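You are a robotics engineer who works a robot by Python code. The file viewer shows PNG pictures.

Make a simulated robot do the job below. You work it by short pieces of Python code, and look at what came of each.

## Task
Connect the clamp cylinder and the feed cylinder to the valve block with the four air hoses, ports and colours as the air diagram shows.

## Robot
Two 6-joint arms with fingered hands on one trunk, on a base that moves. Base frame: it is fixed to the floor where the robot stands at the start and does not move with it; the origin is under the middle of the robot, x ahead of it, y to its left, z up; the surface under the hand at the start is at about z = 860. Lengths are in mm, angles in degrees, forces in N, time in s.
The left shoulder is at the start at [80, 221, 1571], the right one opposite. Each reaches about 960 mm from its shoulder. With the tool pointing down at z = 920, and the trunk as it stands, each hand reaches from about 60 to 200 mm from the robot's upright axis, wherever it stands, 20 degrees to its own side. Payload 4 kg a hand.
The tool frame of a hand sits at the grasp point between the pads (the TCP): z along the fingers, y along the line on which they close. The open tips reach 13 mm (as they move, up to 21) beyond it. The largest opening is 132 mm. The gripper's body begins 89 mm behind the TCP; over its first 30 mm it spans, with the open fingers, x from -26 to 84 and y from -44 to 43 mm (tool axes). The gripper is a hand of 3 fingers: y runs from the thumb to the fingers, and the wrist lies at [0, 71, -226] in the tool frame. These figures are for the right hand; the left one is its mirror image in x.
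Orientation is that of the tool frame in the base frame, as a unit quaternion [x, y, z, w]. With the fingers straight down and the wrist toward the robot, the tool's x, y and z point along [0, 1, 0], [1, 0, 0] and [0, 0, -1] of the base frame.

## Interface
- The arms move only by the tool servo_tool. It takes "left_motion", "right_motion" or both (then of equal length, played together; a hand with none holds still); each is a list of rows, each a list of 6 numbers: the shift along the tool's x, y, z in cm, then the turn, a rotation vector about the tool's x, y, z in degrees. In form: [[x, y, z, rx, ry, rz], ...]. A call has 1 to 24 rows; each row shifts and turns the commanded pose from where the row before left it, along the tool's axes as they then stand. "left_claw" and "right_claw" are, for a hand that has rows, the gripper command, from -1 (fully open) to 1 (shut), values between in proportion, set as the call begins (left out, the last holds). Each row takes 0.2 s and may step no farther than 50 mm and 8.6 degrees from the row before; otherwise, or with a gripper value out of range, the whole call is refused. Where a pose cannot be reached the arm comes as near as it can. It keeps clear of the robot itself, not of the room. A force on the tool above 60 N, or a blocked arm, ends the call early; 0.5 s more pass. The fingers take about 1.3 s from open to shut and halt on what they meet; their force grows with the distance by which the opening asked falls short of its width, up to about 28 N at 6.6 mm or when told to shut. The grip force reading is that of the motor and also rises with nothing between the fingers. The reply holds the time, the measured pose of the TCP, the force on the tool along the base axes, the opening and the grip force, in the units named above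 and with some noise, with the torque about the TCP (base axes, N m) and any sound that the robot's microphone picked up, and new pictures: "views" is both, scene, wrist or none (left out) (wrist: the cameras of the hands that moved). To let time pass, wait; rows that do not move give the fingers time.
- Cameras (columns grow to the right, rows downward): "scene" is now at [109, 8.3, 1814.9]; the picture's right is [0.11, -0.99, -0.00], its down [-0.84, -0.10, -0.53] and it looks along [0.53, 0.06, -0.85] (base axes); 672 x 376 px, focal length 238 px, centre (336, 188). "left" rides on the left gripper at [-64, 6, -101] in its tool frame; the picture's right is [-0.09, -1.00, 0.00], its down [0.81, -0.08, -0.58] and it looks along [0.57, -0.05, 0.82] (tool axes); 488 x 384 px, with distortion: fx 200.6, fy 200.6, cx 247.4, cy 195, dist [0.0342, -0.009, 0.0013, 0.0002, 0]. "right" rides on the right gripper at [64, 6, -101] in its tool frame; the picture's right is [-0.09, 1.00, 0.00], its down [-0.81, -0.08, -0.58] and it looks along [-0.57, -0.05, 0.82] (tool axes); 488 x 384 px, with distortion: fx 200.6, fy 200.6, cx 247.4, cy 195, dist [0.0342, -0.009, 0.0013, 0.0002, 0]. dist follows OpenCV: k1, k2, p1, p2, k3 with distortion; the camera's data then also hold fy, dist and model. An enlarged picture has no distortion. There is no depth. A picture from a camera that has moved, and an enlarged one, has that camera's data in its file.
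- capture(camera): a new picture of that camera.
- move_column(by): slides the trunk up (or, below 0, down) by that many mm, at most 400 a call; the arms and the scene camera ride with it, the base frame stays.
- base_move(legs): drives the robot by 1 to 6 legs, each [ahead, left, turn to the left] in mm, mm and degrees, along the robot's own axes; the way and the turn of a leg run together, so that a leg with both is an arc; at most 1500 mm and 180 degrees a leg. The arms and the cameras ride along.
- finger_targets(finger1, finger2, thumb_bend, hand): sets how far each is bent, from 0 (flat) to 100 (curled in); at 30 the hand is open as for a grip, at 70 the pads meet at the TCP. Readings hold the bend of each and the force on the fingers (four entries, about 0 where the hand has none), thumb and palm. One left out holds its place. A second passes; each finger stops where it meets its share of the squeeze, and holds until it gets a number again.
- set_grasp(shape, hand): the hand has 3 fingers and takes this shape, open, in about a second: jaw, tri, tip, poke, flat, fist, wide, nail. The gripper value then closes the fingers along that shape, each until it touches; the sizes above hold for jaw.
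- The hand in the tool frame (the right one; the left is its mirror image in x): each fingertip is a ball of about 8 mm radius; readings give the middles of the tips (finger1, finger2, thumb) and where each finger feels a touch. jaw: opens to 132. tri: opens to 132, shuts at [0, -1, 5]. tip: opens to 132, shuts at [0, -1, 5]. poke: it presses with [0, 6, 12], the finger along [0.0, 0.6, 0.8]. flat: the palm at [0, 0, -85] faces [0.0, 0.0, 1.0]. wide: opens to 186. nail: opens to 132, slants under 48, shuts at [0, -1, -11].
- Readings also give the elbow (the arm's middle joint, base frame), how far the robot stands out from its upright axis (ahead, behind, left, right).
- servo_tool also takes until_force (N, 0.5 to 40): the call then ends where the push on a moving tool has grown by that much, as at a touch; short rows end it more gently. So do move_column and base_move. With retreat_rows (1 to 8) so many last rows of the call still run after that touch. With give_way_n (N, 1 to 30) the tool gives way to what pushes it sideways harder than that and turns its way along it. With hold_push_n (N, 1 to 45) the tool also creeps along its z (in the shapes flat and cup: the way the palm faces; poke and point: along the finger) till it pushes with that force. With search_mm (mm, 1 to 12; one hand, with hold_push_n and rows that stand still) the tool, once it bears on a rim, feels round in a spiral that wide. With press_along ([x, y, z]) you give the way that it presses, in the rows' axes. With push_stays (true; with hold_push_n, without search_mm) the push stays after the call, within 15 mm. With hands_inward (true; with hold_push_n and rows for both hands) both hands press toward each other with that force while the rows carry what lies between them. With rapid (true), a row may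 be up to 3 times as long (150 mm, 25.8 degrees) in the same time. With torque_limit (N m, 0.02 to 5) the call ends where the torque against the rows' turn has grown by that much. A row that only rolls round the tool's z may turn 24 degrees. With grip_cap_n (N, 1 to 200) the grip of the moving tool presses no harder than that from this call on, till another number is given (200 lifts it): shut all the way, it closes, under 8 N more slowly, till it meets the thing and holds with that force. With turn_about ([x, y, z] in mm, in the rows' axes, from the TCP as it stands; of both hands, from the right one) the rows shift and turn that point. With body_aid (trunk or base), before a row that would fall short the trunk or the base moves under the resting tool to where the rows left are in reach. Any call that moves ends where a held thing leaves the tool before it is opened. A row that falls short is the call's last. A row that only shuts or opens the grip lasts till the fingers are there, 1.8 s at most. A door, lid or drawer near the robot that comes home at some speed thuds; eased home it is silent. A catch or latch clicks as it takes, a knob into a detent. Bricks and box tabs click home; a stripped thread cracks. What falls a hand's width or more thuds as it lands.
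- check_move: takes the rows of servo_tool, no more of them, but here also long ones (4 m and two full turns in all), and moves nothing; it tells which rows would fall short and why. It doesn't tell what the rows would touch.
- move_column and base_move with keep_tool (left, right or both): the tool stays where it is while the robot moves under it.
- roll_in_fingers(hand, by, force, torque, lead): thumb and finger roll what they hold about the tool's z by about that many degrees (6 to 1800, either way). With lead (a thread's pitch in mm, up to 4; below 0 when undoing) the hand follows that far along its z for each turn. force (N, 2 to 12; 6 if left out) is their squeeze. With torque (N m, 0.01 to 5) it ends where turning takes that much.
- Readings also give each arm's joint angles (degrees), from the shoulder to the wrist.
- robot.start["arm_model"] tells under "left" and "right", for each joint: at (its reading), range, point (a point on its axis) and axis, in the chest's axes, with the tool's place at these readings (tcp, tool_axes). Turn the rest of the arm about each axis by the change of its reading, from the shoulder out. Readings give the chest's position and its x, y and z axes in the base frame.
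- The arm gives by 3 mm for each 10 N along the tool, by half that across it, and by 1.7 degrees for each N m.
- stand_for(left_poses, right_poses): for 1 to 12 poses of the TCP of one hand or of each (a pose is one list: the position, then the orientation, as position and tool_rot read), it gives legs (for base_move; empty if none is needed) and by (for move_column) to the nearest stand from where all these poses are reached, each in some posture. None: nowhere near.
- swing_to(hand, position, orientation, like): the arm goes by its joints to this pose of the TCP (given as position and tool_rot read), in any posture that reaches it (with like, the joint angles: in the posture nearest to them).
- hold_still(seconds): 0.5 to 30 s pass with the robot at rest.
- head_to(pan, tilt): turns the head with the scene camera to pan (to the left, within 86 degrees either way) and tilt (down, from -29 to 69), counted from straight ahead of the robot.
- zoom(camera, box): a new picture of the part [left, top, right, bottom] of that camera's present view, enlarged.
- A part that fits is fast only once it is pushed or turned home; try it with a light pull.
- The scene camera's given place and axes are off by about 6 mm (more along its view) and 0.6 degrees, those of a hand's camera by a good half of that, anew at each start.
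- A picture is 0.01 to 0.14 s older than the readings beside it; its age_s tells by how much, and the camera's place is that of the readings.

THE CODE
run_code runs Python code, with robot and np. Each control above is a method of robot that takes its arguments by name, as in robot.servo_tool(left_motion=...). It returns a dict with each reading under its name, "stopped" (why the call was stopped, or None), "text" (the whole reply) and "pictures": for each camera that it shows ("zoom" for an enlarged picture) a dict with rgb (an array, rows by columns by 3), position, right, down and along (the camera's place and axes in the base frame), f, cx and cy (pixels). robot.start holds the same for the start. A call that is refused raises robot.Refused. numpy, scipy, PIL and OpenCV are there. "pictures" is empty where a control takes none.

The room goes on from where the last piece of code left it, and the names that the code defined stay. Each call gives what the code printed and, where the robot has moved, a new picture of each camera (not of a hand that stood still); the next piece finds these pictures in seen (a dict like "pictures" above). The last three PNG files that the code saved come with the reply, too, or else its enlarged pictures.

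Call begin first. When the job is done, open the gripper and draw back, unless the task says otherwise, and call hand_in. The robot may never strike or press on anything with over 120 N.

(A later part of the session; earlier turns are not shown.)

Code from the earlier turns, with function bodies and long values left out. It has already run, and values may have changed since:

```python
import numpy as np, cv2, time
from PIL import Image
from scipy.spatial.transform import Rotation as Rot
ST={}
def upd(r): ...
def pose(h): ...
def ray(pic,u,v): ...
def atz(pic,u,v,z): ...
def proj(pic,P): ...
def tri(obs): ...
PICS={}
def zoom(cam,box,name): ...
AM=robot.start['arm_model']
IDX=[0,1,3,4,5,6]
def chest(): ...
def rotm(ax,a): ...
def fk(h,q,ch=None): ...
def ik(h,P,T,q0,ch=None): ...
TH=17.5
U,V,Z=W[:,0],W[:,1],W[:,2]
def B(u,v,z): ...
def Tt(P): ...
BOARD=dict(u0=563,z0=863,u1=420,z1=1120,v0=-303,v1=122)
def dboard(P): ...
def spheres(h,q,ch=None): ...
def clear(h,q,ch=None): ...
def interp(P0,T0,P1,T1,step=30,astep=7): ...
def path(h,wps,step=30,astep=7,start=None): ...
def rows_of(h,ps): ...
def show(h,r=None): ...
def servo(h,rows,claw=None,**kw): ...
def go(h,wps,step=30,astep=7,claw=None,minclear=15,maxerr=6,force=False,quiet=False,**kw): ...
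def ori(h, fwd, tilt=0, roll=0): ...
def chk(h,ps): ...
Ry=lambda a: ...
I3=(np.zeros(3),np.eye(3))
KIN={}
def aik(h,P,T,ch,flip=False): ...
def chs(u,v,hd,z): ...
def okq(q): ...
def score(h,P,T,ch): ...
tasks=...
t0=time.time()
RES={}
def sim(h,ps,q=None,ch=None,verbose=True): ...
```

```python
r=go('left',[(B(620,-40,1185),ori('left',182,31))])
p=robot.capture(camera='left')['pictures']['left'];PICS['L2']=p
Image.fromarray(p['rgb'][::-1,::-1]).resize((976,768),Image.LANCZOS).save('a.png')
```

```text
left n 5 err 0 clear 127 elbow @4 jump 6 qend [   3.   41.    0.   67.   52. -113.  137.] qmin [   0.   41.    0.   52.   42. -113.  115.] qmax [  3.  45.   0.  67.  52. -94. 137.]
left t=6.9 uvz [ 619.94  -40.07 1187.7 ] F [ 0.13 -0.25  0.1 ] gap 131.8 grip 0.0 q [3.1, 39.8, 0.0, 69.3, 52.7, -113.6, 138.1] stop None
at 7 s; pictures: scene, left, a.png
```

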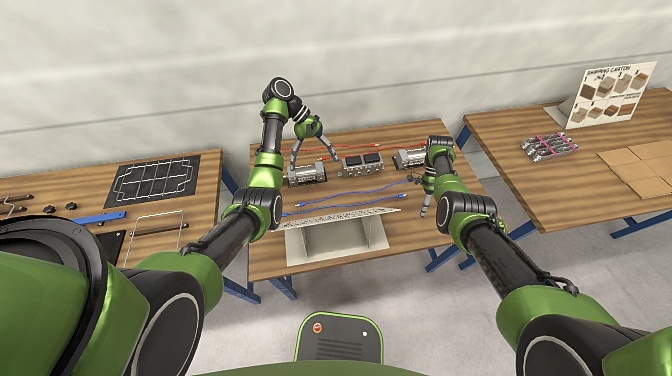

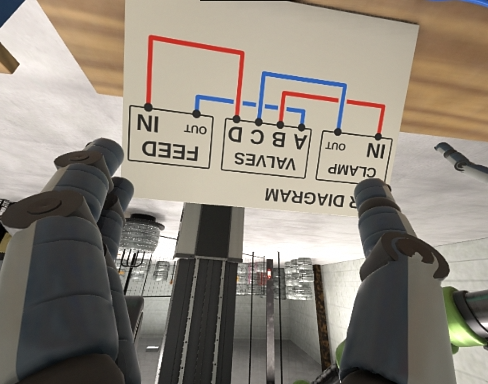

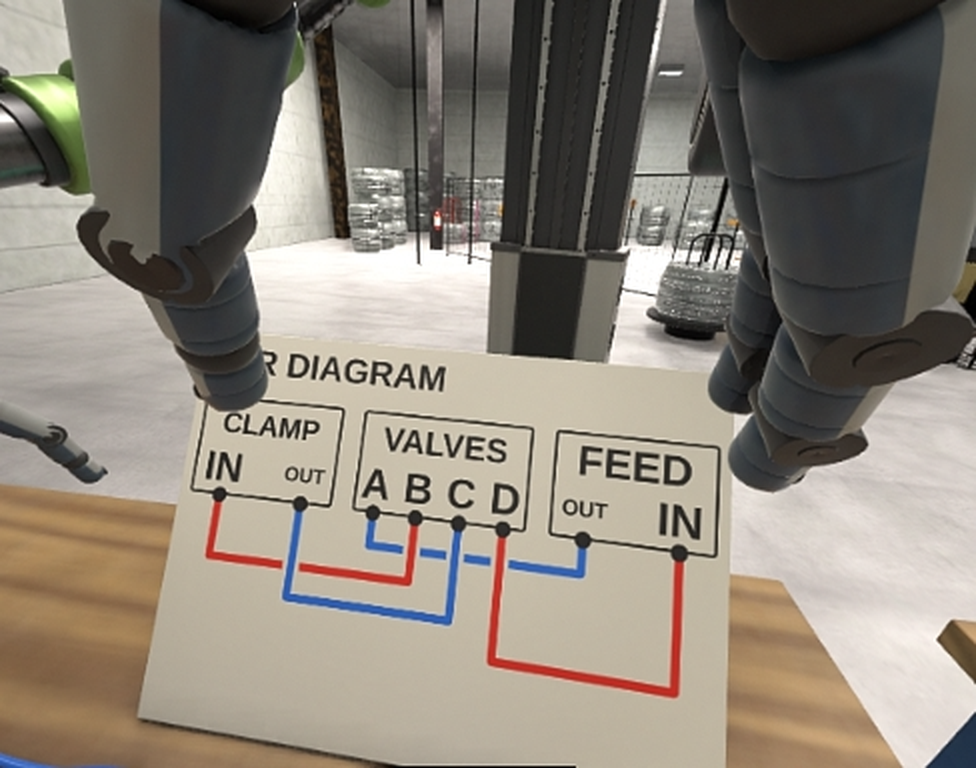

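```python
p=PICS['L2']
for uv in[(208,258),(226,206),(191,206),(227,262),(193,258),(242,261),(175,256)]:
    o,d=ray(p,*uv);print(uv,'y=0:',o+d*(-2-o[1])/d[1], 'x=0',o+d*(0-o[0])/d[0],'x=-100',o+d*(-100-o[0])/d[0])
s0=PICS['s0']
P_,e=tri([(p,418,25),(s0,402,217)]);print(Tt(P_),e)
for uv in[(250,211),(300,213),(140,203)]:
    o,d=ray(p,*uv);o=Tt(o);d=Tt(d);print([ (o+d*(u-o[0])/d[0]).round(0) for u in(410,420,430)])
p1=PICS['L1']
for uv in[(250,354),(150,351),(330,356)]:
    o,d=ray(p1,*uv);o=Tt(o);d=Tt(d);print([ (o+d*(u-o[0])/d[0]).round(0) for u in(410,420,430)])
for uv in [(138,278),(464,225)]:
    o,d=ray(s0,*uv);o=Tt(o);d=Tt(d);print([ (o+d*(u-o[0])/d[0]).round(0) for u in(410,420,430)])
r=robot.head_to(pan=0,tilt=69);upd(r);PICS['s69']=r['pictures']['scene'];print({a:b for a,b in PICS['s69'].items() if a!='rgb'})
```

```text
(208, 258) y=0: [-124.02   -2.   1151.27] x=0 [   0.     26.65 1164.61] x=-100 [-100.      3.55 1153.85]
(226, 206) y=0: [ 54.86  -2.   989.98] x=0 [  0.   -18.18 968.76] x=-100 [-100.    -47.68  930.07]
(191, 206) y=0: [-1015.15    -2.     637.96] x=0 [  0.   110.78 994.06] x=-100 [-100.     99.67  958.98]
(227, 262) y=0: [ 120.24   -2.   1183.62] x=0 [   0.    -41.46 1171.94] x=-100 [-100.    -74.27 1162.22]
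(193, 258) y=0: [-484.69   -2.   1119.56] x=0 [   0.     75.93 1168.82] x=-100 [-100.     59.85 1158.66]
(242, 261) y=0: [ 233.95   -2.   1189.37] x=0 [   0.    -97.44 1163.98] x=-100 [-100.   -138.24 1153.13]
(175, 256) y=0: [-1677.49    -2.     993.9 ] x=0 [   0.    132.47 1167.51] x=-100 [-100.    124.46 1157.16]
[ 568.68 -299.47  854.55] [0.96, 0.96]
[array([ 410.,  -66., 1128.]), array([ 420.,  -65., 1132.]), array([ 430.,  -63., 1135.])]
[array([ 410., -152., 1124.]), array([ 420., -148., 1128.]), array([ 430., -144., 1132.])]
[array([ 410.,  110., 1130.]), array([ 420.,  106., 1133.]), array([ 430.,  101., 1137.])]
[array([ 410., -103., 1129.]), array([ 420., -102., 1130.]), array([ 430., -101., 1132.])]
[array([ 410.,   48., 1127.]), array([ 420.,   45., 1129.]), array([ 430.,   42., 1131.])]
[array([ 410., -226., 1128.]), array([ 420., -222., 1129.]), array([ 430., -218., 1131.])]
[array([ 410.,  114., 1145.]), array([ 420.,  119., 1123.]), array([ 430.,  123., 1101.])]
[array([ 410., -296., 1131.]), array([ 420., -305., 1108.]), array([ 430., -314., 1086.])]
{'position': array([  95.1,   -0.1, 1802.3]), 'right': array([ 0., -1., -0.]), 'down': array([-0.93, -0.  , -0.36]), 'along': array([ 0.36,  0.  , -0.93]), 'f': 238.5, 'cx': 336.0, 'cy': 188.0, 'age_s': 0.035}
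at 8 s; pictures: scene
```

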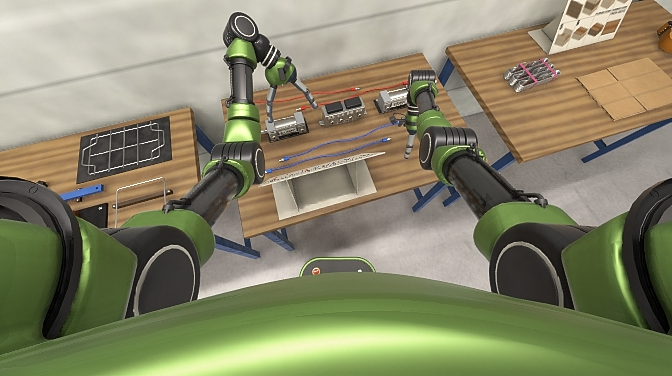

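```python
BOARD.update(u0=568,z0=858,u1=415,z1=1132,v0=-303,v1=122)
p=PICS['z2']
for uv in[(200,192),(208,188),(522,127),(519,115),(120,202)]: print(uv,Tt(atz(p,*uv,0)))
for uv in[(90,150),(430,85)]: print(uv,Tt(atz(p,*uv,857)))
def best(h,poses,us=(150,220,290,350),vs=(-480,-380,-280,-180,-90),hs=(-30,-15,0,15,30),zs=(1480,1530,1580),n=3):
    L=[]
    for u in us:
      for v in vs:
        for hd in hs:
          for z in zs:
            ch=chs(u,v,hd,z);s=1e9
            for P,T in poses:
                s=min(s,score(h,P,T,ch)[0])
                if s<-900:break
            if s>-900:L.append((round(s),u,v,hd,z))
    L.sort(reverse=True);return L
for n,(p,f) in tasks.items():
  for h in('left','right'):
    for rev in(0,180):
        L=best(h,[(B(*p),ori(h,f+rev)),(B(*p)+[0,0,50],ori(h,f+rev))]);RES[n,h,rev]=L
        print(n,h,rev,len([l for l in L if l[0]>25]),L[:2],[l for l in L if l[3]==0][:2])
```

```text
(200, 192) [387.08 221.95   0.  ]
(208, 188) [393.24 198.22   0.  ]
(522, 127) [ 381.53 -759.63    0.  ]
(519, 115) [ 416.98 -764.49    0.  ]
(120, 202) [404.41 448.96   0.  ]
(90, 150) [347.98 269.93 857.  ]
(430, 85) [ 344.86 -288.09  857.  ]
b1L left 0 7 [(67, 350, -480, -30, 1580), (64, 290, -480, -30, 1580)] []
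b1L left 180 0 [(19, 350, -480, -15, 1580), (10, 350, -90, -30, 1580)] [(-18, 350, -480, 0, 1580), (-28, 350, -90, 0, 1580)]
b1L right 0 18 [(51, 350, -180, 30, 1580), (51, 350, -280, 30, 1580)] [(31, 350, -280, 0, 1530), (19, 350, -180, 0, 1580)]
b1L right 180 27 [(68, 350, -180, 30, 1580), (68, 350, -180, 15, 1580)] [(68, 350, -180, 0, 1580), (68, 350, -280, 0, 1480)]
b2L left 0 20 [(38, 350, -280, -30, 1580), (38, 350, -380, -30, 1580)] [(38, 350, -480, 0, 1580), (38, 290, -480, 0, 1580)]
b2L left 180 0 [(19, 350, -480, -15, 1580), (8, 350, -380, -15, 1580)] [(-12, 350, -480, 0, 1580), (-26, 150, -480, 0, 1580)]
b2L right 0 0 [(21, 350, -90, 30, 1580), (21, 350, -90, 30, 1530)] [(21, 350, -180, 0, 1580), (3, 350, -180, 0, 1530)]
b2L right 180 35 [(38, 350, -90, 30, 1580), (38, 350, -90, 30, 1530)] [(38, 350, -90, 0, 1580), (38, 350, -180, 0, 1530)]
b1R left 0 24 [(74, 350, -90, -30, 1530), (68, 350, -180, -30, 1580)] [(35, 350, -180, 0, 1530), (22, 350, -280, 0, 1580)]
b1R left 180 27 [(144, 350, -180, -30, 1580), (131, 350, -90, -30, 1480)] [(105, 350, -280, 0, 1580), (96, 350, -180, 0, 1480)]
b1R right 0 1 [(54, 350, -90, 30, 1580)] []
b1R right 180 178 [(164, 350, -480, -15, 1580), (164, 350, -480, -30, 1580)] [(163, 350, -380, 0, 1580), (163, 350, -380, 0, 1530)]
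b2R left 0 12 [(52, 350, -480, -30, 1580), (46, 350, -90, -30, 1580)] [(13, 350, -90, 0, 1530), (5, 350, -180, 0, 1580)]
b2R left 180 37 [(86, 350, -90, -15, 1530), (86, 350, -90, -30, 1580)] [(85, 350, -180, 0, 1580), (69, 350, -90, 0, 1480)]
b2R right 0 3 [(70, 350, -480, 30, 1580), (70, 350, -480, 15, 1580)] []
b2R right 180 186 [(74, 350, -480, -15, 1580), (74, 350, -480, -30, 1580)] [(73, 350, -280, 0, 1580), (73, 350, -280, 0, 1530)]
r1L left 0 0 [] []
r1L left 180 42 [(207, 350, -380, -30, 1530), (191, 350, -380, -15, 1530)] [(158, 350, -180, 0, 1580), (148, 350, -380, 0, 1480)]
r1L right 0 3 [(219, 350, -90, 30, 1530), (186, 290, -90, 30, 1480)] []
r1L right 180 0 [] []
r1R left 0 83 [(182, 350, -90, -30, 1530), (175, 350, -90, -15, 1480)] [(158, 350, -280, 0, 1580), (136, 350, -180, 0, 1480)]
r1R left 180 0 [] []
r1R right 0 0 [] []
r1R right 180 85 [(262, 350, -480, 15, 1580), (257, 290, -480, 15, 1580)] [(251, 350, -480, 0, 1530), (235, 350, -480, 0, 1480)]
r2L left 0 0 [] []
r2L left 180 75 [(106, 350, -90, 15, 1580), (105, 150, -480, -30, 1580)] [(100, 290, -90, 0, 1580), (85, 350, -90, 0, 1580)]
r2L right 0 78 [(193, 350, -480, 30, 1480), (191, 350, -380, 30, 1580)] [(123, 350, -280, 0, 1530), (121, 290, -180, 0, 1580)]
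r2L right 180 0 [] []
r2R left 0 31 [(179, 350, -380, -30, 1580), (169, 290, -480, -15, 1580)] [(133, 350, -480, 0, 1530), (109, 290, -480, 0, 1480)]
r2R left 180 1 [(269, 350, -480, -30, 1580)] []
r2R right 0 0 [] []
r2R right 180 114 [(232, 290, -280, -15, 1580), (231, 350, -280, -30, 1580)] [(211, 150, -280, 0, 1480), (202, 220, -280, 0, 1530)]
cIN left 0 18 [(77, 350, -480, -30, 1580), (51, 350, -480, -30, 1530)] [(30, 220, -480, 0, 1580), (29, 150, -90, 0, 1580)]
cIN left 180 11 [(68, 150, -380, -30, 1580), (64, 150, -380, -15, 1580)] [(45, 220, -380, 0, 1580), (38, 150, -280, 0, 1580)]
cIN right 0 1 [(80, 150, -90, 30, 1580)] []
cIN right 180 60 [(140, 350, -380, 30, 1530), (126, 350, -280, 15, 1580)] [(96, 350, -280, 0, 1530), (80, 290, -180, 0, 1580)]
cOUT left 0 11 [(49, 350, -480, -30, 1580), (43, 290, -90, 15, 1580)] [(42, 220, -90, 0, 1580), (39, 150, -180, 0, 1580)]
cOUT left 180 11 [(53, 220, -480, 15, 1580), (53, 150, -480, -30, 1580)] [(34, 220, -480, 0, 1580), (31, 150, -380, 0, 1580)]
cOUT right 0 10 [(94, 350, -180, -15, 1580), (73, 220, -180, 15, 1580)] [(55, 220, -90, 0, 1580), (40, 150, -90, 0, 1530)]
cOUT right 180 84 [(146, 350, -480, 30, 1580), (146, 350, -480, 15, 1530)] [(132, 350, -380, 0, 1580), (108, 350, -380, 0, 1530)]
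A left 0 16 [(64, 150, -90, -30, 1580), (63, 290, -180, 15, 1580)] [(61, 220, -180, 0, 1580), (48, 150, -280, 0, 1580)]
A left 180 18 [(60, 290, -90, 30, 1580), (47, 220, -480, 30, 1580)] [(38, 220, -90, 0, 1580), (35, 150, -180, 0, 1580)]
A right 0 15 [(91, 150, -380, 30, 1580), (83, 290, -280, -15, 1580)] [(79, 220, -280, 0, 1580), (60, 150, -180, 0, 1580)]
A right 180 149 [(148, 350, -380, 30, 1580), (148, 350, -380, 30, 1530)] [(148, 350, -480, 0, 1580), (148, 350, -480, 0, 1530)]
Bp left 0 13 [(92, 150, -90, -30, 1580), (78, 150, -180, -15, 1580)] [(37, 220, -280, 0, 1580), (32, 150, -380, 0, 1580)]
Bp left 180 25 [(60, 290, -90, 15, 1580), (58, 350, -90, 30, 1580)] [(58, 220, -90, 0, 1580), (49, 150, -180, 0, 1580)]
Bp right 0 14 [(69, 290, -280, -15, 1580), (67, 350, -280, -30, 1580)] [(64, 220, -280, 0, 1580), (45, 150, -280, 0, 1530)]
Bp right 180 169 [(148, 350, -380, 30, 1580), (148, 350, -380, 30, 1530)] [(148, 350, -380, 0, 1580), (148, 350, -380, 0, 1530)]
C left 0 13 [(64, 150, -180, -30, 1580), (58, 290, -280, 15, 1580)] [(56, 220, -280, 0, 1580), (45, 150, -380, 0, 1580)]
C left 180 36 [(85, 350, -90, 30, 1580), (75, 150, -90, -15, 1580)] [(64, 290, -90, 0, 1580), (63, 350, -90, 0, 1580)]
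C right 0 24 [(112, 350, -380, -30, 1580), (112, 290, -380, -15, 1580)] [(110, 220, -380, 0, 1580), (64, 220, -280, 0, 1580)]
C right 180 195 [(148, 350, -380, 30, 1580), (148, 350, -380, 30, 1530)] [(148, 350, -380, 0, 1580), (148, 350, -380, 0, 1530)]
D left 0 16 [(93, 150, -180, -30, 1580), (85, 290, -280, 15, 1580)] [(82, 220, -280, 0, 1580), (63, 150, -380, 0, 1580)]
D left 180 49 [(99, 350, -90, 15, 1580), (91, 290, -90, 0, 1580)] [(91, 290, -90, 0, 1580), (86, 350, -90, 0, 1580)]
D right 0 35 [(119, 350, -480, -15, 1580), (119, 290, -380, -15, 1580)] [(115, 220, -380, 0, 1580), (96, 150, -380, 0, 1530)]
D right 180 207 [(154, 350, -380, 30, 1580), (154, 350, -380, 30, 1530)] [(154, 350, -380, 0, 1580), (154, 350, -380, 0, 1530)]
fOUT left 0 14 [(105, 350, -380, 15, 1580), (96, 290, -380, 0, 1580)] [(96, 290, -380, 0, 1580), (79, 220, -480, 0, 1580)]
fOUT left 180 65 [(155, 350, -90, -30, 1580), (134, 350, -90, -15, 1530)] [(88, 290, -180, 0, 1530), (82, 350, -180, 0, 1530)]
fOUT right 0 132 [(206, 350, -480, -30, 1580), (206, 290, -480, -15, 1580)] [(206, 220, -480, 0, 1580), (196, 350, -380, 0, 1580)]
fOUT right 180 195 [(224, 350, -380, 0, 1580), (224, 350, -380, 0, 1530)] [(224, 350, -380, 0, 1580), (224, 350, -380, 0, 1530)]
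fIN left 0 1 [(160, 150, -480, -30, 1580)] []
fIN left 180 66 [(144, 350, -180, -30, 1530), (133, 290, -180, -30, 1530)] [(104, 350, -280, 0, 1530), (87, 290, -380, 0, 1580)]
fIN right 0 218 [(294, 350, -480, 15, 1580), (294, 350, -480, 0, 1580)] [(294, 350, -480, 0, 1580), (286, 290, -480, 0, 1580)]
fIN right 180 121 [(326, 350, -480, 0, 1580), (326, 350, -480, 0, 1530)] [(326, 350, -480, 0, 1580), (326, 350, -480, 0, 1530)]
at 8 s; pictures: none, as the robot has not moved
```

```python
def jposes(h,q1,q0=None,step=40,astep=7.5,ch=None):
    ch=chest() if ch is None else ch
    P,T=pose(h)
    if q0 is None: q0=aik(h,P,T,ch,flip=ST[h+'_joint angles'][5]>0)
    q0=np.array(q0,float);q1=np.array(q1,float)
    for n in range(1,200):
        ps=[fk(h,q0+(q1-q0)*k/n,ch)[:2] for k in range(n+1)]
        if all(np.linalg.norm(a[0]-b[0])<step and np.degrees(Rot.from_matrix(a[1].T@b[1]).magnitude())<astep for a,b in zip(ps,ps[1:])): return ps[1:]
def run(h,ps,claw=None,minclear=15,force=False,quiet=False,**kw):
    e,c,q=sim(h,ps,verbose=not quiet)
    if not force and (e>6 or c<minclear): raise RuntimeError('plan rejected e=%.1f c=%.0f'%(e,c))
    rows=rows_of(h,ps)
    for i in range(0,len(rows),24):
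        r=servo(h,rows[i:i+24],claw,**kw)
        if r['stopped']: print('STOPPED',r['stopped']);break
    show(h,r);return r
def rel(x,y,z):
    cp,cR=chest();a=np.degrees(np.arctan2(cR[1,0],cR[0,0]));return np.array([cp[0],cp[1],0])+rotm([0,0,1],a)@[x,y,z]
def hd():
    cp,cR=chest();return np.degrees(np.arctan2(cR[1,0],cR[0,0]))-TH
for h,s in(('left',1),('right',-1)):
    P=rel(540,s*420,1130);T=ori(h,hd()+s*200,0)
    q=aik(h,P,T,chest());print(q,fk(h,q)[2][2])
    ps=jposes(h,q);sim(h,ps);chk(h,ps);print(np.array([Tt(p) for p,_ in ps]).round(0))
```

```text
[  30.97   24.37    0.     90.59   44.47 -115.74   98.9 ] [ 241.51  317.51 1245.31]
  unreachable row 0 [   7.   39.    0.   70.   51. -113.  132.]
  unreachable row 1 [  10.   37.    0.   73.   50. -114.  128.]
  unreachable row 2 [  14.   35.    0.   76.   49. -114.  123.]
  unreachable row 3 [  17.   33.    0.   79.   48. -114.  118.]
  unreachable row 4 [  21.   31.    0.   82.   47. -115.  113.]
  unreachable row 5 [  24.   28.    0.   85.   46. -115.  108.]
  unreachable row 6 [  27.   26.    0.   88.   45. -115.  104.]
  unreachable row 7 [  31.   24.    0.   91.   44. -116.   99.]
left n 8 err 99 clear 93 elbow @3 jump 6 qend [  31.   24.    0.   91.   44. -116.   99.] qmin [   7.   24.    0.   70.   44. -116.   99.] qmax [  31.   39.    0.   91.   51. -113.  132.]
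left hand would fall short: row 8 (row 8: joint 5 at its end (1 is at the shoulder); short by 36.0 mm and 4.0 degrees; no clear posture reaches the last pose from here; it does with the base 0.0 mm ahead and 100.0 to the left; it does with the tool turned by [-14.0, -5.0, 0.0] degrees about the base axes; with body_aid the robot looks for a place from which the rows are in reach)
[[ 632.   -5. 1177.]
 [ 642.   30. 1167.]
 [ 649.   65. 1158.]
 [ 653.  100. 1150.]
 [ 655.  135. 1144.]
 [ 655.  169. 1138.]
 [ 651.  203. 1133.]
 [ 646.  235. 1130.]]
[  30.97   24.4     0.     90.59   44.47 -115.75   98.9 ] [ 241.61 -319.06 1245.26]
  unreachable row 4 [  12.   42.    0.   42.   10. -113.   24.]
  unreachable row 5 [  13.   41.    0.   46.   13. -113.   30.]
  unreachable row 6 [  15.   39.    0.   49.   16. -113.   36.]
  unreachable row 7 [  16.   38.    0.   53.   18. -114.   42.]
  unreachable row 8 [  18.   37.    0.   57.   21. -114.   47.]
  unreachable row 9 [  19.   35.    0.   61.   23. -114.   53.]
  unreachable row 10 [  21.   34.    0.   64.   26. -114.   59.]
  unreachable row 11 [  22.   33.    0.   68.   29. -114.   64.]
  unreachable row 12 [  24.   31.    0.   72.   31. -115.   70.]
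  unreachable row 13 [  25.   30.    0.   76.   34. -115.   76.]
  unreachable row 14 [  26.   28.    0.   79.   37. -115.   82.]
  unreachable row 15 [  28.   27.    0.   83.   39. -115.   87.]
  unreachable row 16 [  29.   26.    0.   87.   42. -116.   93.]
  unreachable row 17 [  31.   24.    0.   91.   44. -116.   99.]
right n 18 err 99 clear 112 cam @0 jump 6 qend [  31.   24.    0.   91.   44. -116.   99.] qmin [   6.   24.    0.   27.   -0. -116.    1.] qmax [  31.   47.    0.   91.   44. -112.   99.]
right hand would fall short: row 16, 18 (row 16: joint 5 at its end (1 is at the shoulder); short by 19.0 mm and 5.0 degrees; no clear posture reaches the last pose from here; it does with the base -71.0 mm ahead and 71.0 to the left; it does with the tool turned by [14.0, -5.0, 0.0] degrees about the base axes; with body_aid the robot looks for a place from which the rows are in reach)
[[ 520. -459.  988.]
 [ 522. -474.  993.]
 [ 522. -488.  998.]
 [ 521. -502. 1003.]
 [ 518. -515. 1010.]
 [ 513. -527. 1017.]
 [ 508. -537. 1024.]
 [ 501. -547. 1032.]
 [ 493. -555. 1040.]
 [ 484. -562. 1049.]
 [ 474. -567. 1058.]
 [ 464. -571. 1067.]
 [ 453. -574. 1077.]
 [ 442. -575. 1087.]
 [ 430. -574. 1097.]
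 [ 418. -573. 1108.]
 [ 406. -569. 1119.]
 [ 394. -565. 1130.]]
at 8 s; pictures: scene
```

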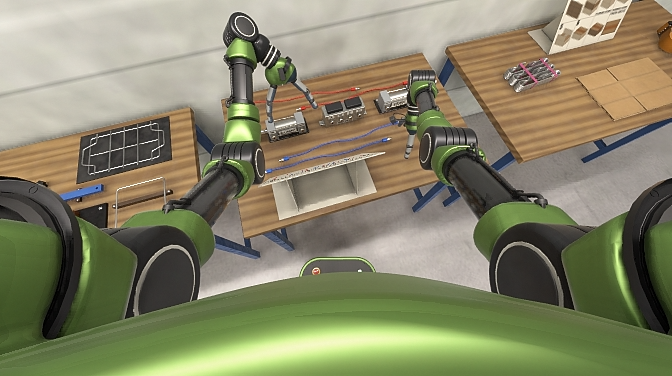

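```python
QH=np.array([38,38,0,68,40,-98,115.])
for h in('left','right'):
    P,T,pts=fk(h,QH);print(P,T,pts[2],pts[4]);ps=jposes(h,QH);sim(h,ps);chk(h,ps);print(np.array([Tt(p) for p,_ in ps]).round(0)[::3])
```

```text
[ 591.4   528.28 1132.06] [[-0.61 -0.79 -0.07]
 [-0.78  0.61 -0.08]
 [ 0.11  0.01 -0.99]] [ 284.66  380.63 1299.11] [ 552.    589.42 1357.02]
left n 11 err 0 clear 115 upper @0 jump 3 qend [ 38.  38.   0.  68.  40. -98. 115.] qmin [   6.   38.    0.   67.   40. -112.  115.] qmax [ 38.  41.   0.  68.  51. -98. 135.]
every row is in reach
[[ 638.  -13. 1182.]
 [ 684.   76. 1164.]
 [ 714.  178. 1149.]
 [ 724.  288. 1136.]]
[ 591.43 -529.78 1131.84] [[ 0.61 -0.79 -0.07]
 [-0.78 -0.61  0.08]
 [-0.11  0.01 -0.99]] [ 284.66 -382.1  1298.93] [ 551.92 -590.99 1356.76]
right n 21 err 0 clear 114 cam @0 jump 6 qend [ 38.  38.   0.  68.  40. -98. 115.] qmin [   6.   38.    0.   25.   -1. -111.    1.] qmax [ 38.  48.   0.  68.  40. -98. 115.]
every row is in reach
[[ 520. -463.  988.]
 [ 523. -520. 1003.]
 [ 513. -571. 1021.]
 [ 494. -613. 1041.]
 [ 469. -645. 1062.]
 [ 443. -667. 1086.]
 [ 419. -679. 1112.]]
at 8 s; pictures: scene
```

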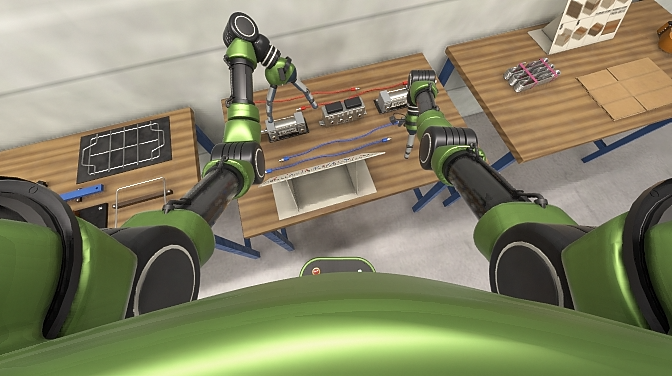

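```python
QH=np.array([45,38,0,68,40,-98,115.])
for h in('left','right'): run(h,jposes(h,QH))
def base_now():
    x,y,a=ST['robot x, y, heading'];return Tt([x,y,0])[:2],a-TH
def base_to(u,v,hdg=0,**kw):
    x,y,a=ST['robot x, y, heading'];d=rotm([0,0,1],a).T@(B(u,v,0)-[x,y,0]);turn=hdg+TH-a
    legs=[]
    if abs(turn)>0.7:
        legs.append([0,0,float(turn)]);d=rotm([0,0,1],turn).T@d
    if np.linalg.norm(d)>2: legs.append([float(d[0]),float(d[1]),0])
    r=upd(robot.base_move(legs=legs,**kw));print('base',base_now(),r['stopped'],'t',ST['clock']);return r
upd(robot.head_to(pan=0,tilt=60))
r=base_to(120,-280,0);print(r['text'])
```

```text
left n 13 err 0 clear 115 upper @0 jump 3 qend [ 45.  38.   0.  68.  40. -98. 115.] qmin [   6.   38.    0.   67.   40. -112.  115.] qmax [ 45.  41.   0.  68.  51. -98. 135.]
left t=11.4 uvz [ 695.02  397.92 1132.6 ] F [ 0.69  0.2  -0.4 ] gap 131.8 grip 0.1 q [45.7, 36.7, 0.0, 70.8, 40.1, -99.7, 115.6] stop None
right n 22 err 0 clear 114 elbow @0 jump 6 qend [ 45.  38.   0.  68.  40. -98. 115.] qmin [   6.   38.    0.   27.   -1. -112.    1.] qmax [ 45.  48.   0.  68.  40. -98. 115.]
right t=17.2 uvz [ 346.83 -725.37 1130.3 ] F [ 0.03  0.1  -0.1 ] gap 132.0 grip 0.0 q [45.3, 37.1, 0.0, 70.0, 40.3, -98.8, 115.2] stop None
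base (array([ 117.  , -280.05]), -0.1999999999999993) None t 22.2
clock: 22.2
left_position: [537.7, 496.3, 1132.8]
left_tool_rot: [-0.618, 0.784, -0.031, -0.044]
left_contact_force: [-0.1, -0.8, -0.2]
left_moment: [-0.02, -0.02, -0.01]
left_finger_gap: 131.8
left_grasp_force: 0.0
left_shape: jaw
left_bend: [30.0, 30.0, 30.0]
left_finger forces: [0.1, 0.0, 0.1, 0.0, 0.0, 0.0]
left_fingertips: [[-11.9, 74.1, 5.2], [12.5, 74.2, 5.3], [0.4, -75.2, 3.8]]
left_joint angles: [45.8, 36.5, 0.0, 71.0, 40.5, -99.5, 115.5]
left_elbow: [319.7, 234.0, 1292.0]
right_position: [894.5, -624.1, 1133.3]
right_tool_rot: [0.933, -0.355, -0.05, -0.014]
right_contact_force: [0.9, 0.0, -0.7]
right_moment: [-0.02, 0.0, 0.01]
right_finger_gap: 132.0
right_grasp_force: 0.0
right_shape: jaw
right_bend: [30.0, 30.0, 30.0]
right_finger forces: [0.0, 0.0, 0.1, 0.0, 0.1, 0.0]
right_fingertips: [[12.0, 74.0, 4.5], [-12.1, 73.5, 4.5], [-0.8, -75.5, 3.9]]
right_joint angles: [45.3, 37.1, 0.0, 70.0, 40.3, -98.8, 115.2]
right_elbow: [566.6, -534.0, 1295.1]
trunk travel left (down, up): [-823.0, 17.0]
robot x, y, heading: [195.8, -231.9, 17.3]
stands out: [626.0, 290.0, 711.0, 709.0]
chest position: [199.9, -224.7, 1571.1]
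chest axes: [[0.9545, 0.2982, -0.0025], [-0.2982, 0.9545, -0.0007], [0.0022, 0.0014, 1.0]]
head pan, tilt: [0.0, 60.1]
at 22 s; pictures: scene, right, left
```

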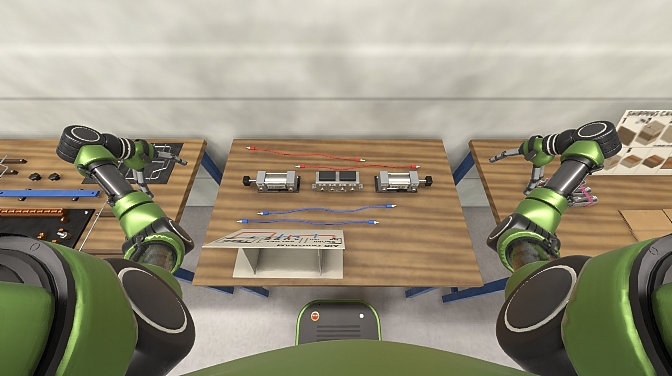

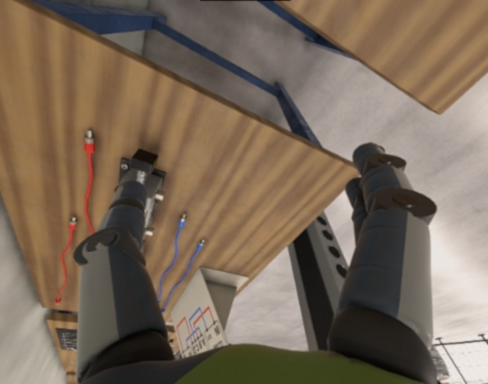

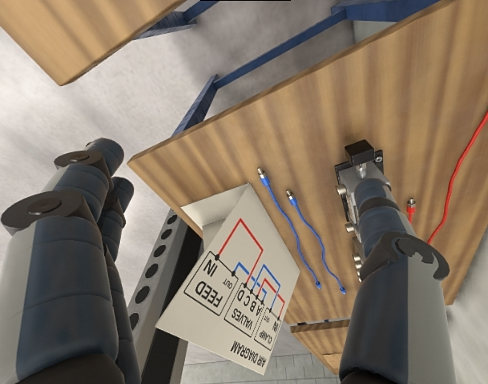

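```python
PICS['L3']=seen['left'];PICS['R3']=seen['right']
zoom('scene',[225,130,445,253],'s1');zoom('scene',[235,140,347,203],'s1a');zoom('scene',[325,140,437,203],'s1b')
```

```text
at 22 s; pictures: s1.png, s1a.png, s1b.png
```

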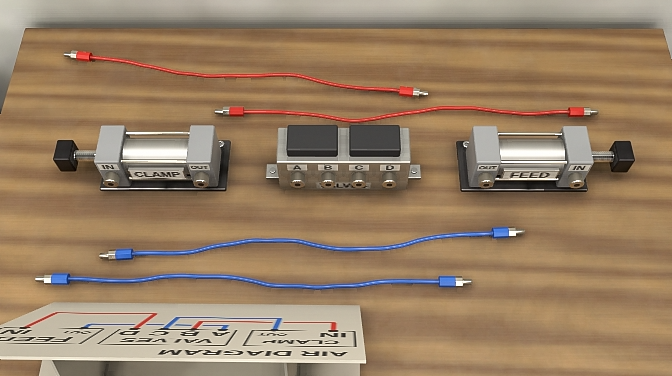

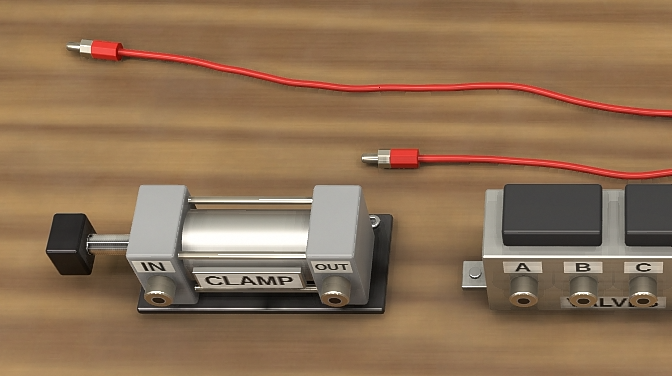

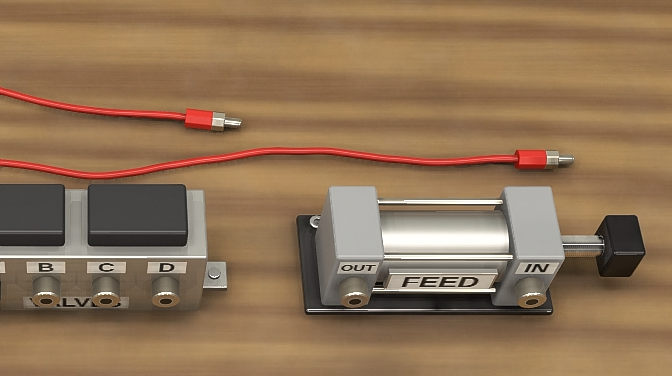

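```python
zoom('left',[240,150,400,276],'L3a');zoom('left',[300,220,400,299],'L3b');zoom('right',[110,170,230,264],'R3a')
```

```text
at 22 s; pictures: L3a.png, L3b.png, R3a.png
```

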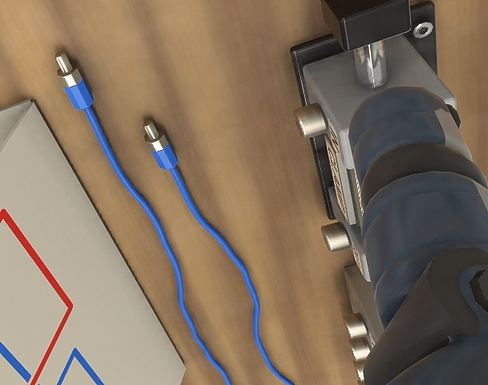

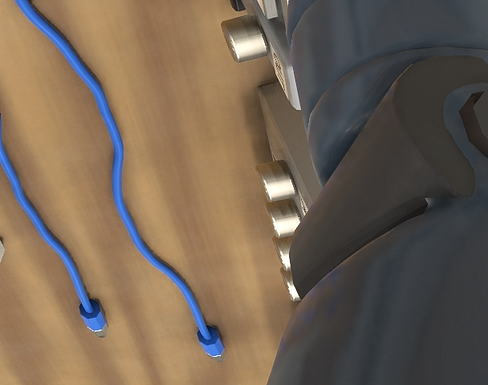

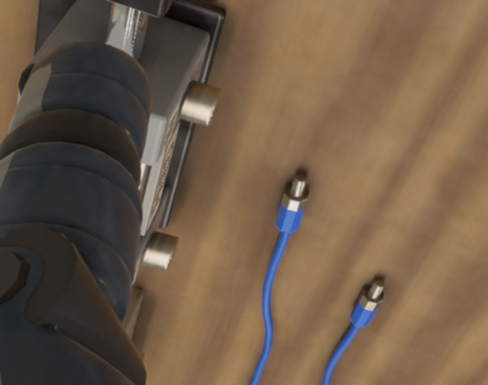

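```python
s1=PICS['s1']
for n,(u,v,z) in dict(cIN=(111,183,885),cOUT=(200,183,885),A=(297,183,890),B=(328,183,890),C=(359,183,890),D=(390,183,890),fOUT=(487,183,885),fIN=(577,183,885),
  b1Ltip=(99,256,865),b1Lrear=(133,254,865),b1Rtip=(524,231,865),b1Rrear=(493,233,865),b2Ltip=(35,280,865),b2Lrear=(69,279,865),b2Rtip=(471,282,865),b2Rrear=(440,281,865),
  r1Ltip=(64,54,865),r1Lrear=(91,56,865),r1Rtip=(428,93,865),r1Rrear=(399,90,865),r2Ltip=(215,111,865),r2Lrear=(244,111,865),r2Rtip=(598,111,865),r2Rrear=(569,111,865),
  brdL=(48,304,860),brdR=(360,305,860),far=(300,28,857)).items():
    print(n,Tt(atz(s1,u,v,z)).round(0))
Z1=[[0]*6]
for sh in('tri','tip','nail','jaw'):
    r=upd(robot.set_grasp(shape=sh,hand='right'))
    for c in(0.5,0.8):
        r=servo('right',Z1,c);print(sh,c,r['right_finger_gap'],r['right_fingertips'],r['right_bend'])
    p=robot.capture(camera='right')['pictures']['right'];PICS['sh_'+sh]=p
Image.fromarray(np.vstack([np.hstack([PICS['sh_tri']['rgb'],PICS['sh_tip']['rgb']]),np.hstack([PICS['sh_nail']['rgb'],PICS['sh_jaw']['rgb']])])).save('a.png')
```

```text
cIN [744.  57. 885.]
cOUT [744. -73. 885.]
A [ 741. -215.  890.]
B [ 740. -260.  890.]
C [ 740. -305.  890.]
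D [ 740. -350.  890.]
fOUT [ 743. -492.  885.]
fIN [ 743. -623.  885.]
b1Ltip [637.  63. 865.]
b1Lrear [640.  15. 865.]
b1Rtip [ 675. -542.  865.]
b1Rrear [ 672. -497.  865.]
b2Ltip [601. 145. 865.]
b2Lrear [602.  99. 865.]
b2Rtip [ 597. -458.  865.]
b2Rrear [ 599. -416.  865.]
r1Ltip [1000.  179.  865.]
r1Lrear [996. 134. 865.]
r1Rtip [ 920. -419.  865.]
r1Rrear [ 926. -373.  865.]
r2Ltip [885. -80. 865.]
r2Lrear [ 885. -126.  865.]
r2Rtip [ 884. -685.  865.]
r2Rrear [ 884. -640.  865.]
brdL [568. 123. 860.]
brdR [ 566. -304.  860.]
far [1063. -210.  857.]
tri 0.5 32.6 [[11.7, 24.2, 4.5], [-12.1, 23.8, 4.9], [-0.1, -24.5, 4.2]] [61.0, 61.0, 60.0]
tri 0.8 12.9 [[12.1, 13.9, 5.8], [-12.0, 14.5, 5.5], [0.3, -15.6, 4.3]] [67.0, 67.0, 66.0]
tip 0.5 33.2 [[12.2, 23.2, 4.5], [-12.2, 23.7, 4.9], [0.1, -24.2, 3.9]] [60.0, 60.0, 60.0]
tip 0.8 13.5 [[11.9, 13.9, 5.5], [-11.9, 13.9, 4.9], [0.4, -15.1, 4.1]] [66.0, 66.0, 66.0]
nail 0.5 33.1 [[11.9, 24.8, -10.3], [-12.1, 25.0, -9.9], [-0.4, -26.2, -12.0]] [64.0, 64.0, 48.0]
nail 0.8 13.3 [[12.6, 14.8, -11.9], [-12.1, 15.0, -11.0], [0.1, -15.6, -11.3]] [71.0, 71.0, 52.0]
jaw 0.5 32.0 [[12.4, 24.1, 6.0], [-11.7, 25.4, 6.2], [0.2, -25.2, 3.5]] [60.0, 60.0, 60.0]
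jaw 0.8 13.2 [[12.1, 14.2, 5.1], [-11.6, 14.5, 4.4], [0.0, -15.4, 3.9]] [67.0, 67.0, 66.0]
at 41 s; pictures: scene, right, a.png
```

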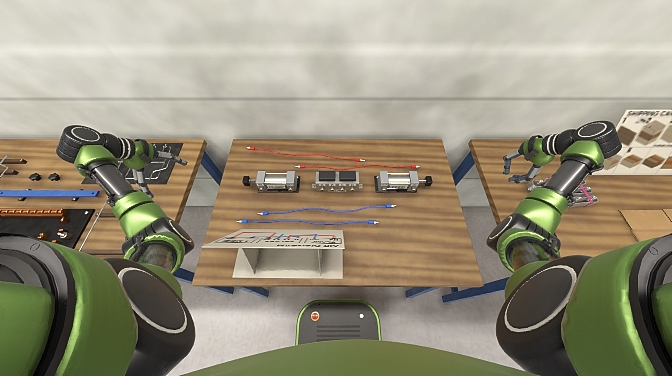

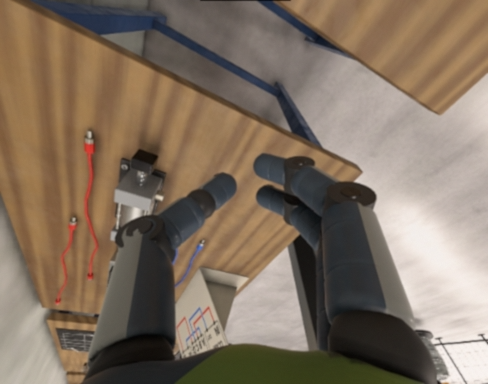

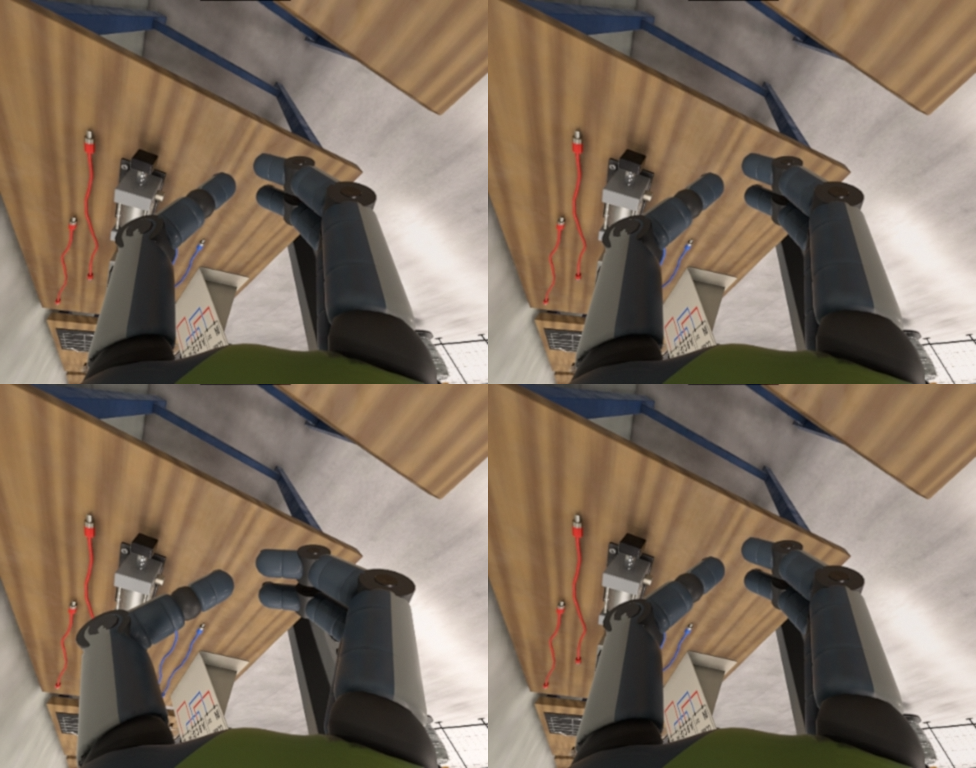

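```python
def jgo(h,P,T,check=True,zmin=960,**kw):
    q=aik(h,np.array(P,float),T,chest())
    if q is None: raise RuntimeError('no ik')
    ps=jposes(h,q);zs=min(p[2] for p,_ in ps)
    if zs<min(zmin,P[2]-3,pose(h)[0][2]-3): raise RuntimeError('dips to %.0f'%zs)
    if check:
        t=chk(h,ps)
        if 'would fall short' in t: raise RuntimeError('short')
    return run(h,ps,**kw)
def cap(cam,name):
    r=robot.capture(camera=cam);p=r['pictures'][cam];p['tool']=pose(cam) if cam!='scene' else None;p['cam']=cam;PICS[name]=p;return p
def zoom(cam,box,name):
    r=robot.zoom(camera=cam,box=[int(round(b)) for b in box]); p=r['pictures']['zoom']; p['cam']=cam;p['tool']=pose(cam) if cam!='scene' else None;PICS[name]=p
    Image.fromarray(p['rgb']).save(name+'.png'); return p
def zoomat(cam,P,name,w=82):
    p=robot.capture(camera=cam)['pictures'][cam];u,v=proj(p,P)[0];H,Wd=p['rgb'].shape[:2];hh=w*H/Wd
    l=np.clip(u-w/2,0,Wd-w);t=np.clip(v-hh/2,0,H-hh)
    return zoom(cam,[l,t,l+w,t+hh],name)
r=jgo('right',B(690,-520,960),ori('right',0,15),claw=-0.3)
print(robot.capture(camera='right').keys())
zoomat('right',B(743,-492,885),'Ra');zoomat('right',B(674,-520,865),'Rb');zoomat('right',B(743,-623,885),'Rc')
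```

```text
every row is in reach
right n 35 err 0 clear 112 elbow @34 jump 6 qend [ -6.   9.   0.  83. -42. -84. -77.] qmin [ -6.   9.   0.  69. -42. -98. -77.] qmax [ 44.  37.   0.  83.  38. -84. 109.]
right t=50.0 uvz [ 691.09 -518.09  959.4 ] F [-0.36  0.53 -0.7 ] gap 86.8 grip 0.0 q [-6.7, 8.3, 0.0, 83.6, -41.9, -84.3, -76.3] stop None
dict_keys(['stopped', 'text', 'taken', 'pictures'])
at 50 s; pictures: scene, right, Ra.png, Rb.png, Rc.png
```

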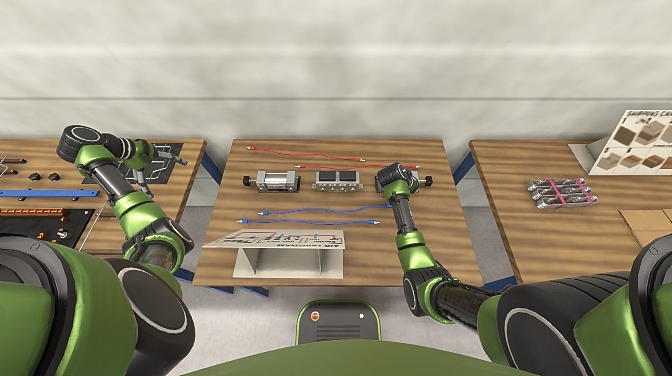

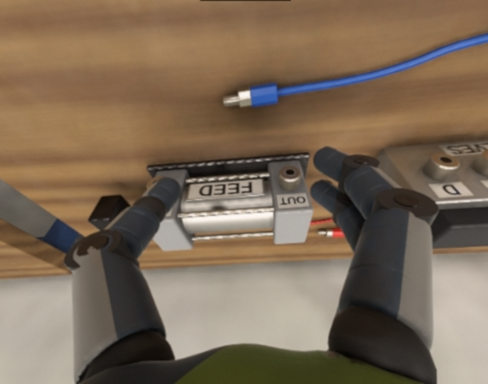

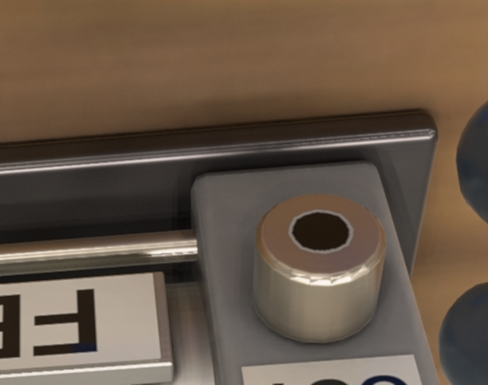

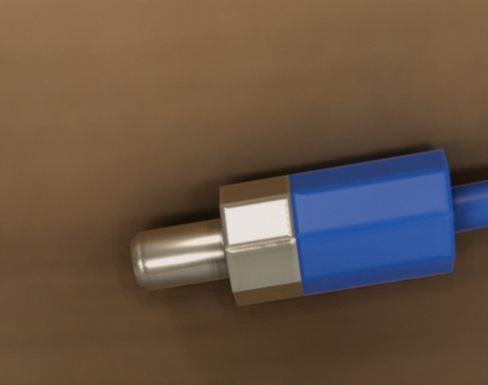

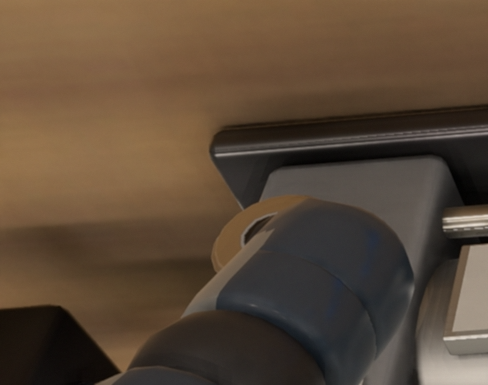

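```python
PORT=dict(cIN=[744,57,885],cOUT=[744,-73,885],A=[741,-215,890],B=[740,-260,890],C=[740,-305,890],D=[740,-350,890],fOUT=[743,-492,885],fIN=[743,-623,885])
PORT={k:np.array(v,float) for k,v in PORT.items()}
def hole(p,P):
    g=cv2.GaussianBlur(p['rgb'].max(2),(0,0),1.0);u,v=proj(p,P)[0]
    o=np.array(p['position']);D=(P-o)@p['along'];d=(P-o)/np.linalg.norm(P-o);rp=4.4*p['f']/D;exp=np.pi*rp*rp*abs(d@U)
    bestc=None
    for th in(45,60,75,90):
        cs,_=cv2.findContours((g<th).astype(np.uint8),cv2.RETR_LIST,cv2.CHAIN_APPROX_NONE)
        for c in cs:
            a=cv2.contourArea(c)
            if len(c)<12 or not 0.55*exp<a<1.7*exp: continue
            el=cv2.fitEllipse(c);ea=np.pi*el[1][0]*el[1][1]/4;m=np.array(el[0])
            if np.linalg.norm(m-[u,v])>3.0*rp: continue
            t=np.radians(el[2]);xy=(c[:,0]-m)@np.array([[np.cos(t),-np.sin(t)],[np.sin(t),np.cos(t)]])
            res=np.std(np.hypot(xy[:,0]/el[1][0]*2,xy[:,1]/el[1][1]*2))
            if res<0.045 and (bestc is None or res<bestc[0]): bestc=(res,el)
    return bestc
OBS=[];CROPS=[]
def survey(cam,names,tag):
    full=cap(cam,tag);
    for n in names:
        P=B(*PORT[n]);u,v=proj(full,P)[0];d=(P-full['position']);d/=np.linalg.norm(d)
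        if not(25<u<463 and 20<v<340) or d@U<0.2 or d@full['along']<0.5: continue
        w=82;hh=w*384/488;l=np.clip(u-w/2,0,488-w);t=np.clip(v-hh/2,0,384-hh)
        r=robot.zoom(camera=cam,box=[int(l),int(t),int(l)+82,int(t)+65]);p=r['pictures']['zoom'];p['cam']=cam;p['tool']=pose(cam)
        e=hole(p,P)
        if e is None: continue
        el=e[1];OBS.append(dict(n=n,pic=p,uv=np.array(el[0])+0.5,el=el,tag=tag,cam=cam))
        im=p['rgb'].copy();cv2.ellipse(im,el,(0,255,0),1);c=cv2.getRectSubPix(im,(120,120),el[0]);cv2.putText(c,n,(2,12),0,0.45,(255,255,0),1);CROPS.append(c)
def montage(name='m.png',nc=8):
    L=CROPS+[np.zeros_like(CROPS[0])]*(-len(CROPS)%nc)
    Image.fromarray(np.vstack([np.hstack(L[i:i+nc]) for i in range(0,len(L),nc)])).save(name);CROPS.clear()
servo('right',Z1,-1)
survey('right',PORT,'v0')
views=[((680,-560,985),0,10),((690,-440,985),0,20),((700,-400,990),35,15),((700,-520,990),50,10),((700,-600,985),50,25)]
for i,(p_,f,t) in enumerate(views):
    try:
        jgo('right',B(*p_),ori('right',f,t),quiet=True);upd(robot.hold_still(seconds=0.5));survey('right',PORT,'v%d'%(i+1))
    except RuntimeError as e: print('skip',i,e)
montage()
```

```text
every row is in reach
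right t=51.9 uvz [ 679.94 -557.78  984.7 ] F [-0.16 -0.16  0.4 ] gap 131.6 grip 0.1 q [-0.9, 8.8, 0.0, 88.0, -39.8, -87.6, -87.4] stop None
every row is in reach
right t=53.8 uvz [ 688.35 -439.32  984.4 ] F [0.66 0.42 0.7 ] gap 131.6 grip 0.0 q [-17.2, 7.5, 0.0, 87.8, -43.7, -90.4, -67.8] stop None
every row is in reach
right t=55.8 uvz [ 701.5  -401.95  991.9 ] F [ 0.1   1.33 -0.4 ] gap 131.6 grip 0.2 q [-16.2, 7.1, 0.0, 90.4, -34.8, -72.6, -100.4] stop None
every row is in reach
right t=57.7 uvz [ 700.1  -519.47  988.6 ] F [-0.52  0.69 -0.8 ] gap 131.6 grip 0.0 q [1.0, 5.7, 0.0, 92.5, -19.6, -61.7, -134.0] stop None
every row is in reach
right t=59.4 uvz [ 698.88 -600.13  984.7 ] F [-0.18 -0.89 -0.2 ] gap 131.6 grip 0.1 q [19.0, 3.5, 0.0, 91.3, 5.7, -49.0, -151.7] stop None
at 60 s; pictures: scene, right, m.png
```

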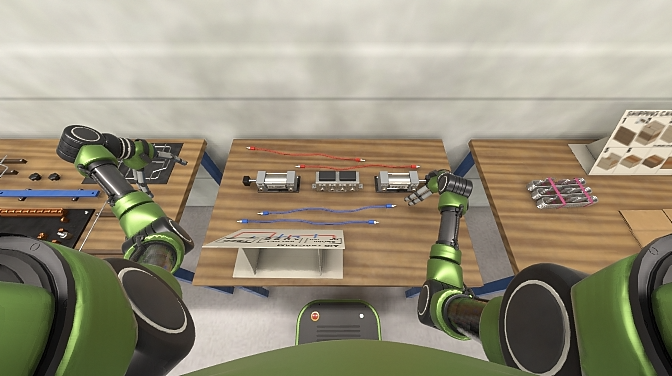

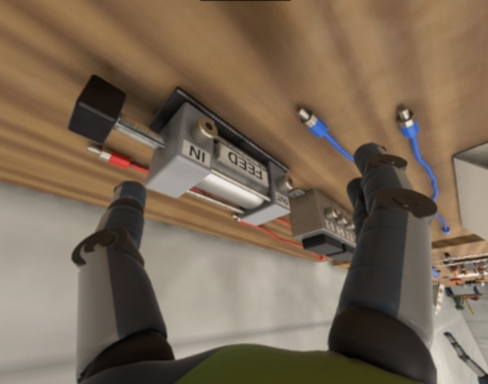

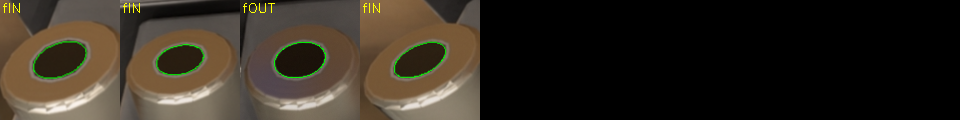

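```python
for o in OBS:
    p=o['pic'];P=B(*PORT[o['n']]);D=(P-p['position'])@p['along']
    print(o['n'],o['tag'],o['uv'],proj(p,P)[0],np.array(o['el'][1])*D/p['f'],p['f'],Tt(p['position']))
P_,e=tri([(o['pic'],*o['uv']) for o in OBS if o['n']=='fIN']);print(Tt(P_),e)
print({k:v for k,v in OBS[0]['pic'].items() if k!='rgb'})
```

```text
fIN v0 [270.67 233.53] [242.81 192.67] [5.75 9.92] 1192.8 [ 602.69 -512.14 1039.2 ]
fIN v1 [296.58 225.8 ] [246.66 196.36] [5.64 9.54] 1191.3 [ 599.71 -554.5  1072.3 ]
fOUT v2 [296.92 239.1 ] [247.88 191.12] [6.47 9.7 ] 1192.8 [ 594.96 -433.57 1057.5 ]
fIN v2 [254.84 245.25] [246.96 196.74] [ 5.45 10.62] 1203.1 [ 594.96 -433.57 1057.5 ]
[ 736.85 -609.33  903.44] [1.0, 0.36, 1.15]
{'position': array([ 728.8, -307.2, 1039.2]), 'right': array([-0.21,  0.98,  0.02]), 'down': array([0.63, 0.12, 0.77]), 'along': array([ 0.75,  0.17, -0.64]), 'f': 1192.8, 'cx': 805.3, 'cy': 308.0, 'age_s': 0.038, 'cam': 'right', 'tool': (array([ 815.1, -286.2,  959.4]), array([[-0.92, -0.3 ,  0.25],
       [-0.29,  0.96,  0.07],
       [-0.26, -0.01, -0.97]]))}
at 60 s; pictures: none, as the robot has not moved
```

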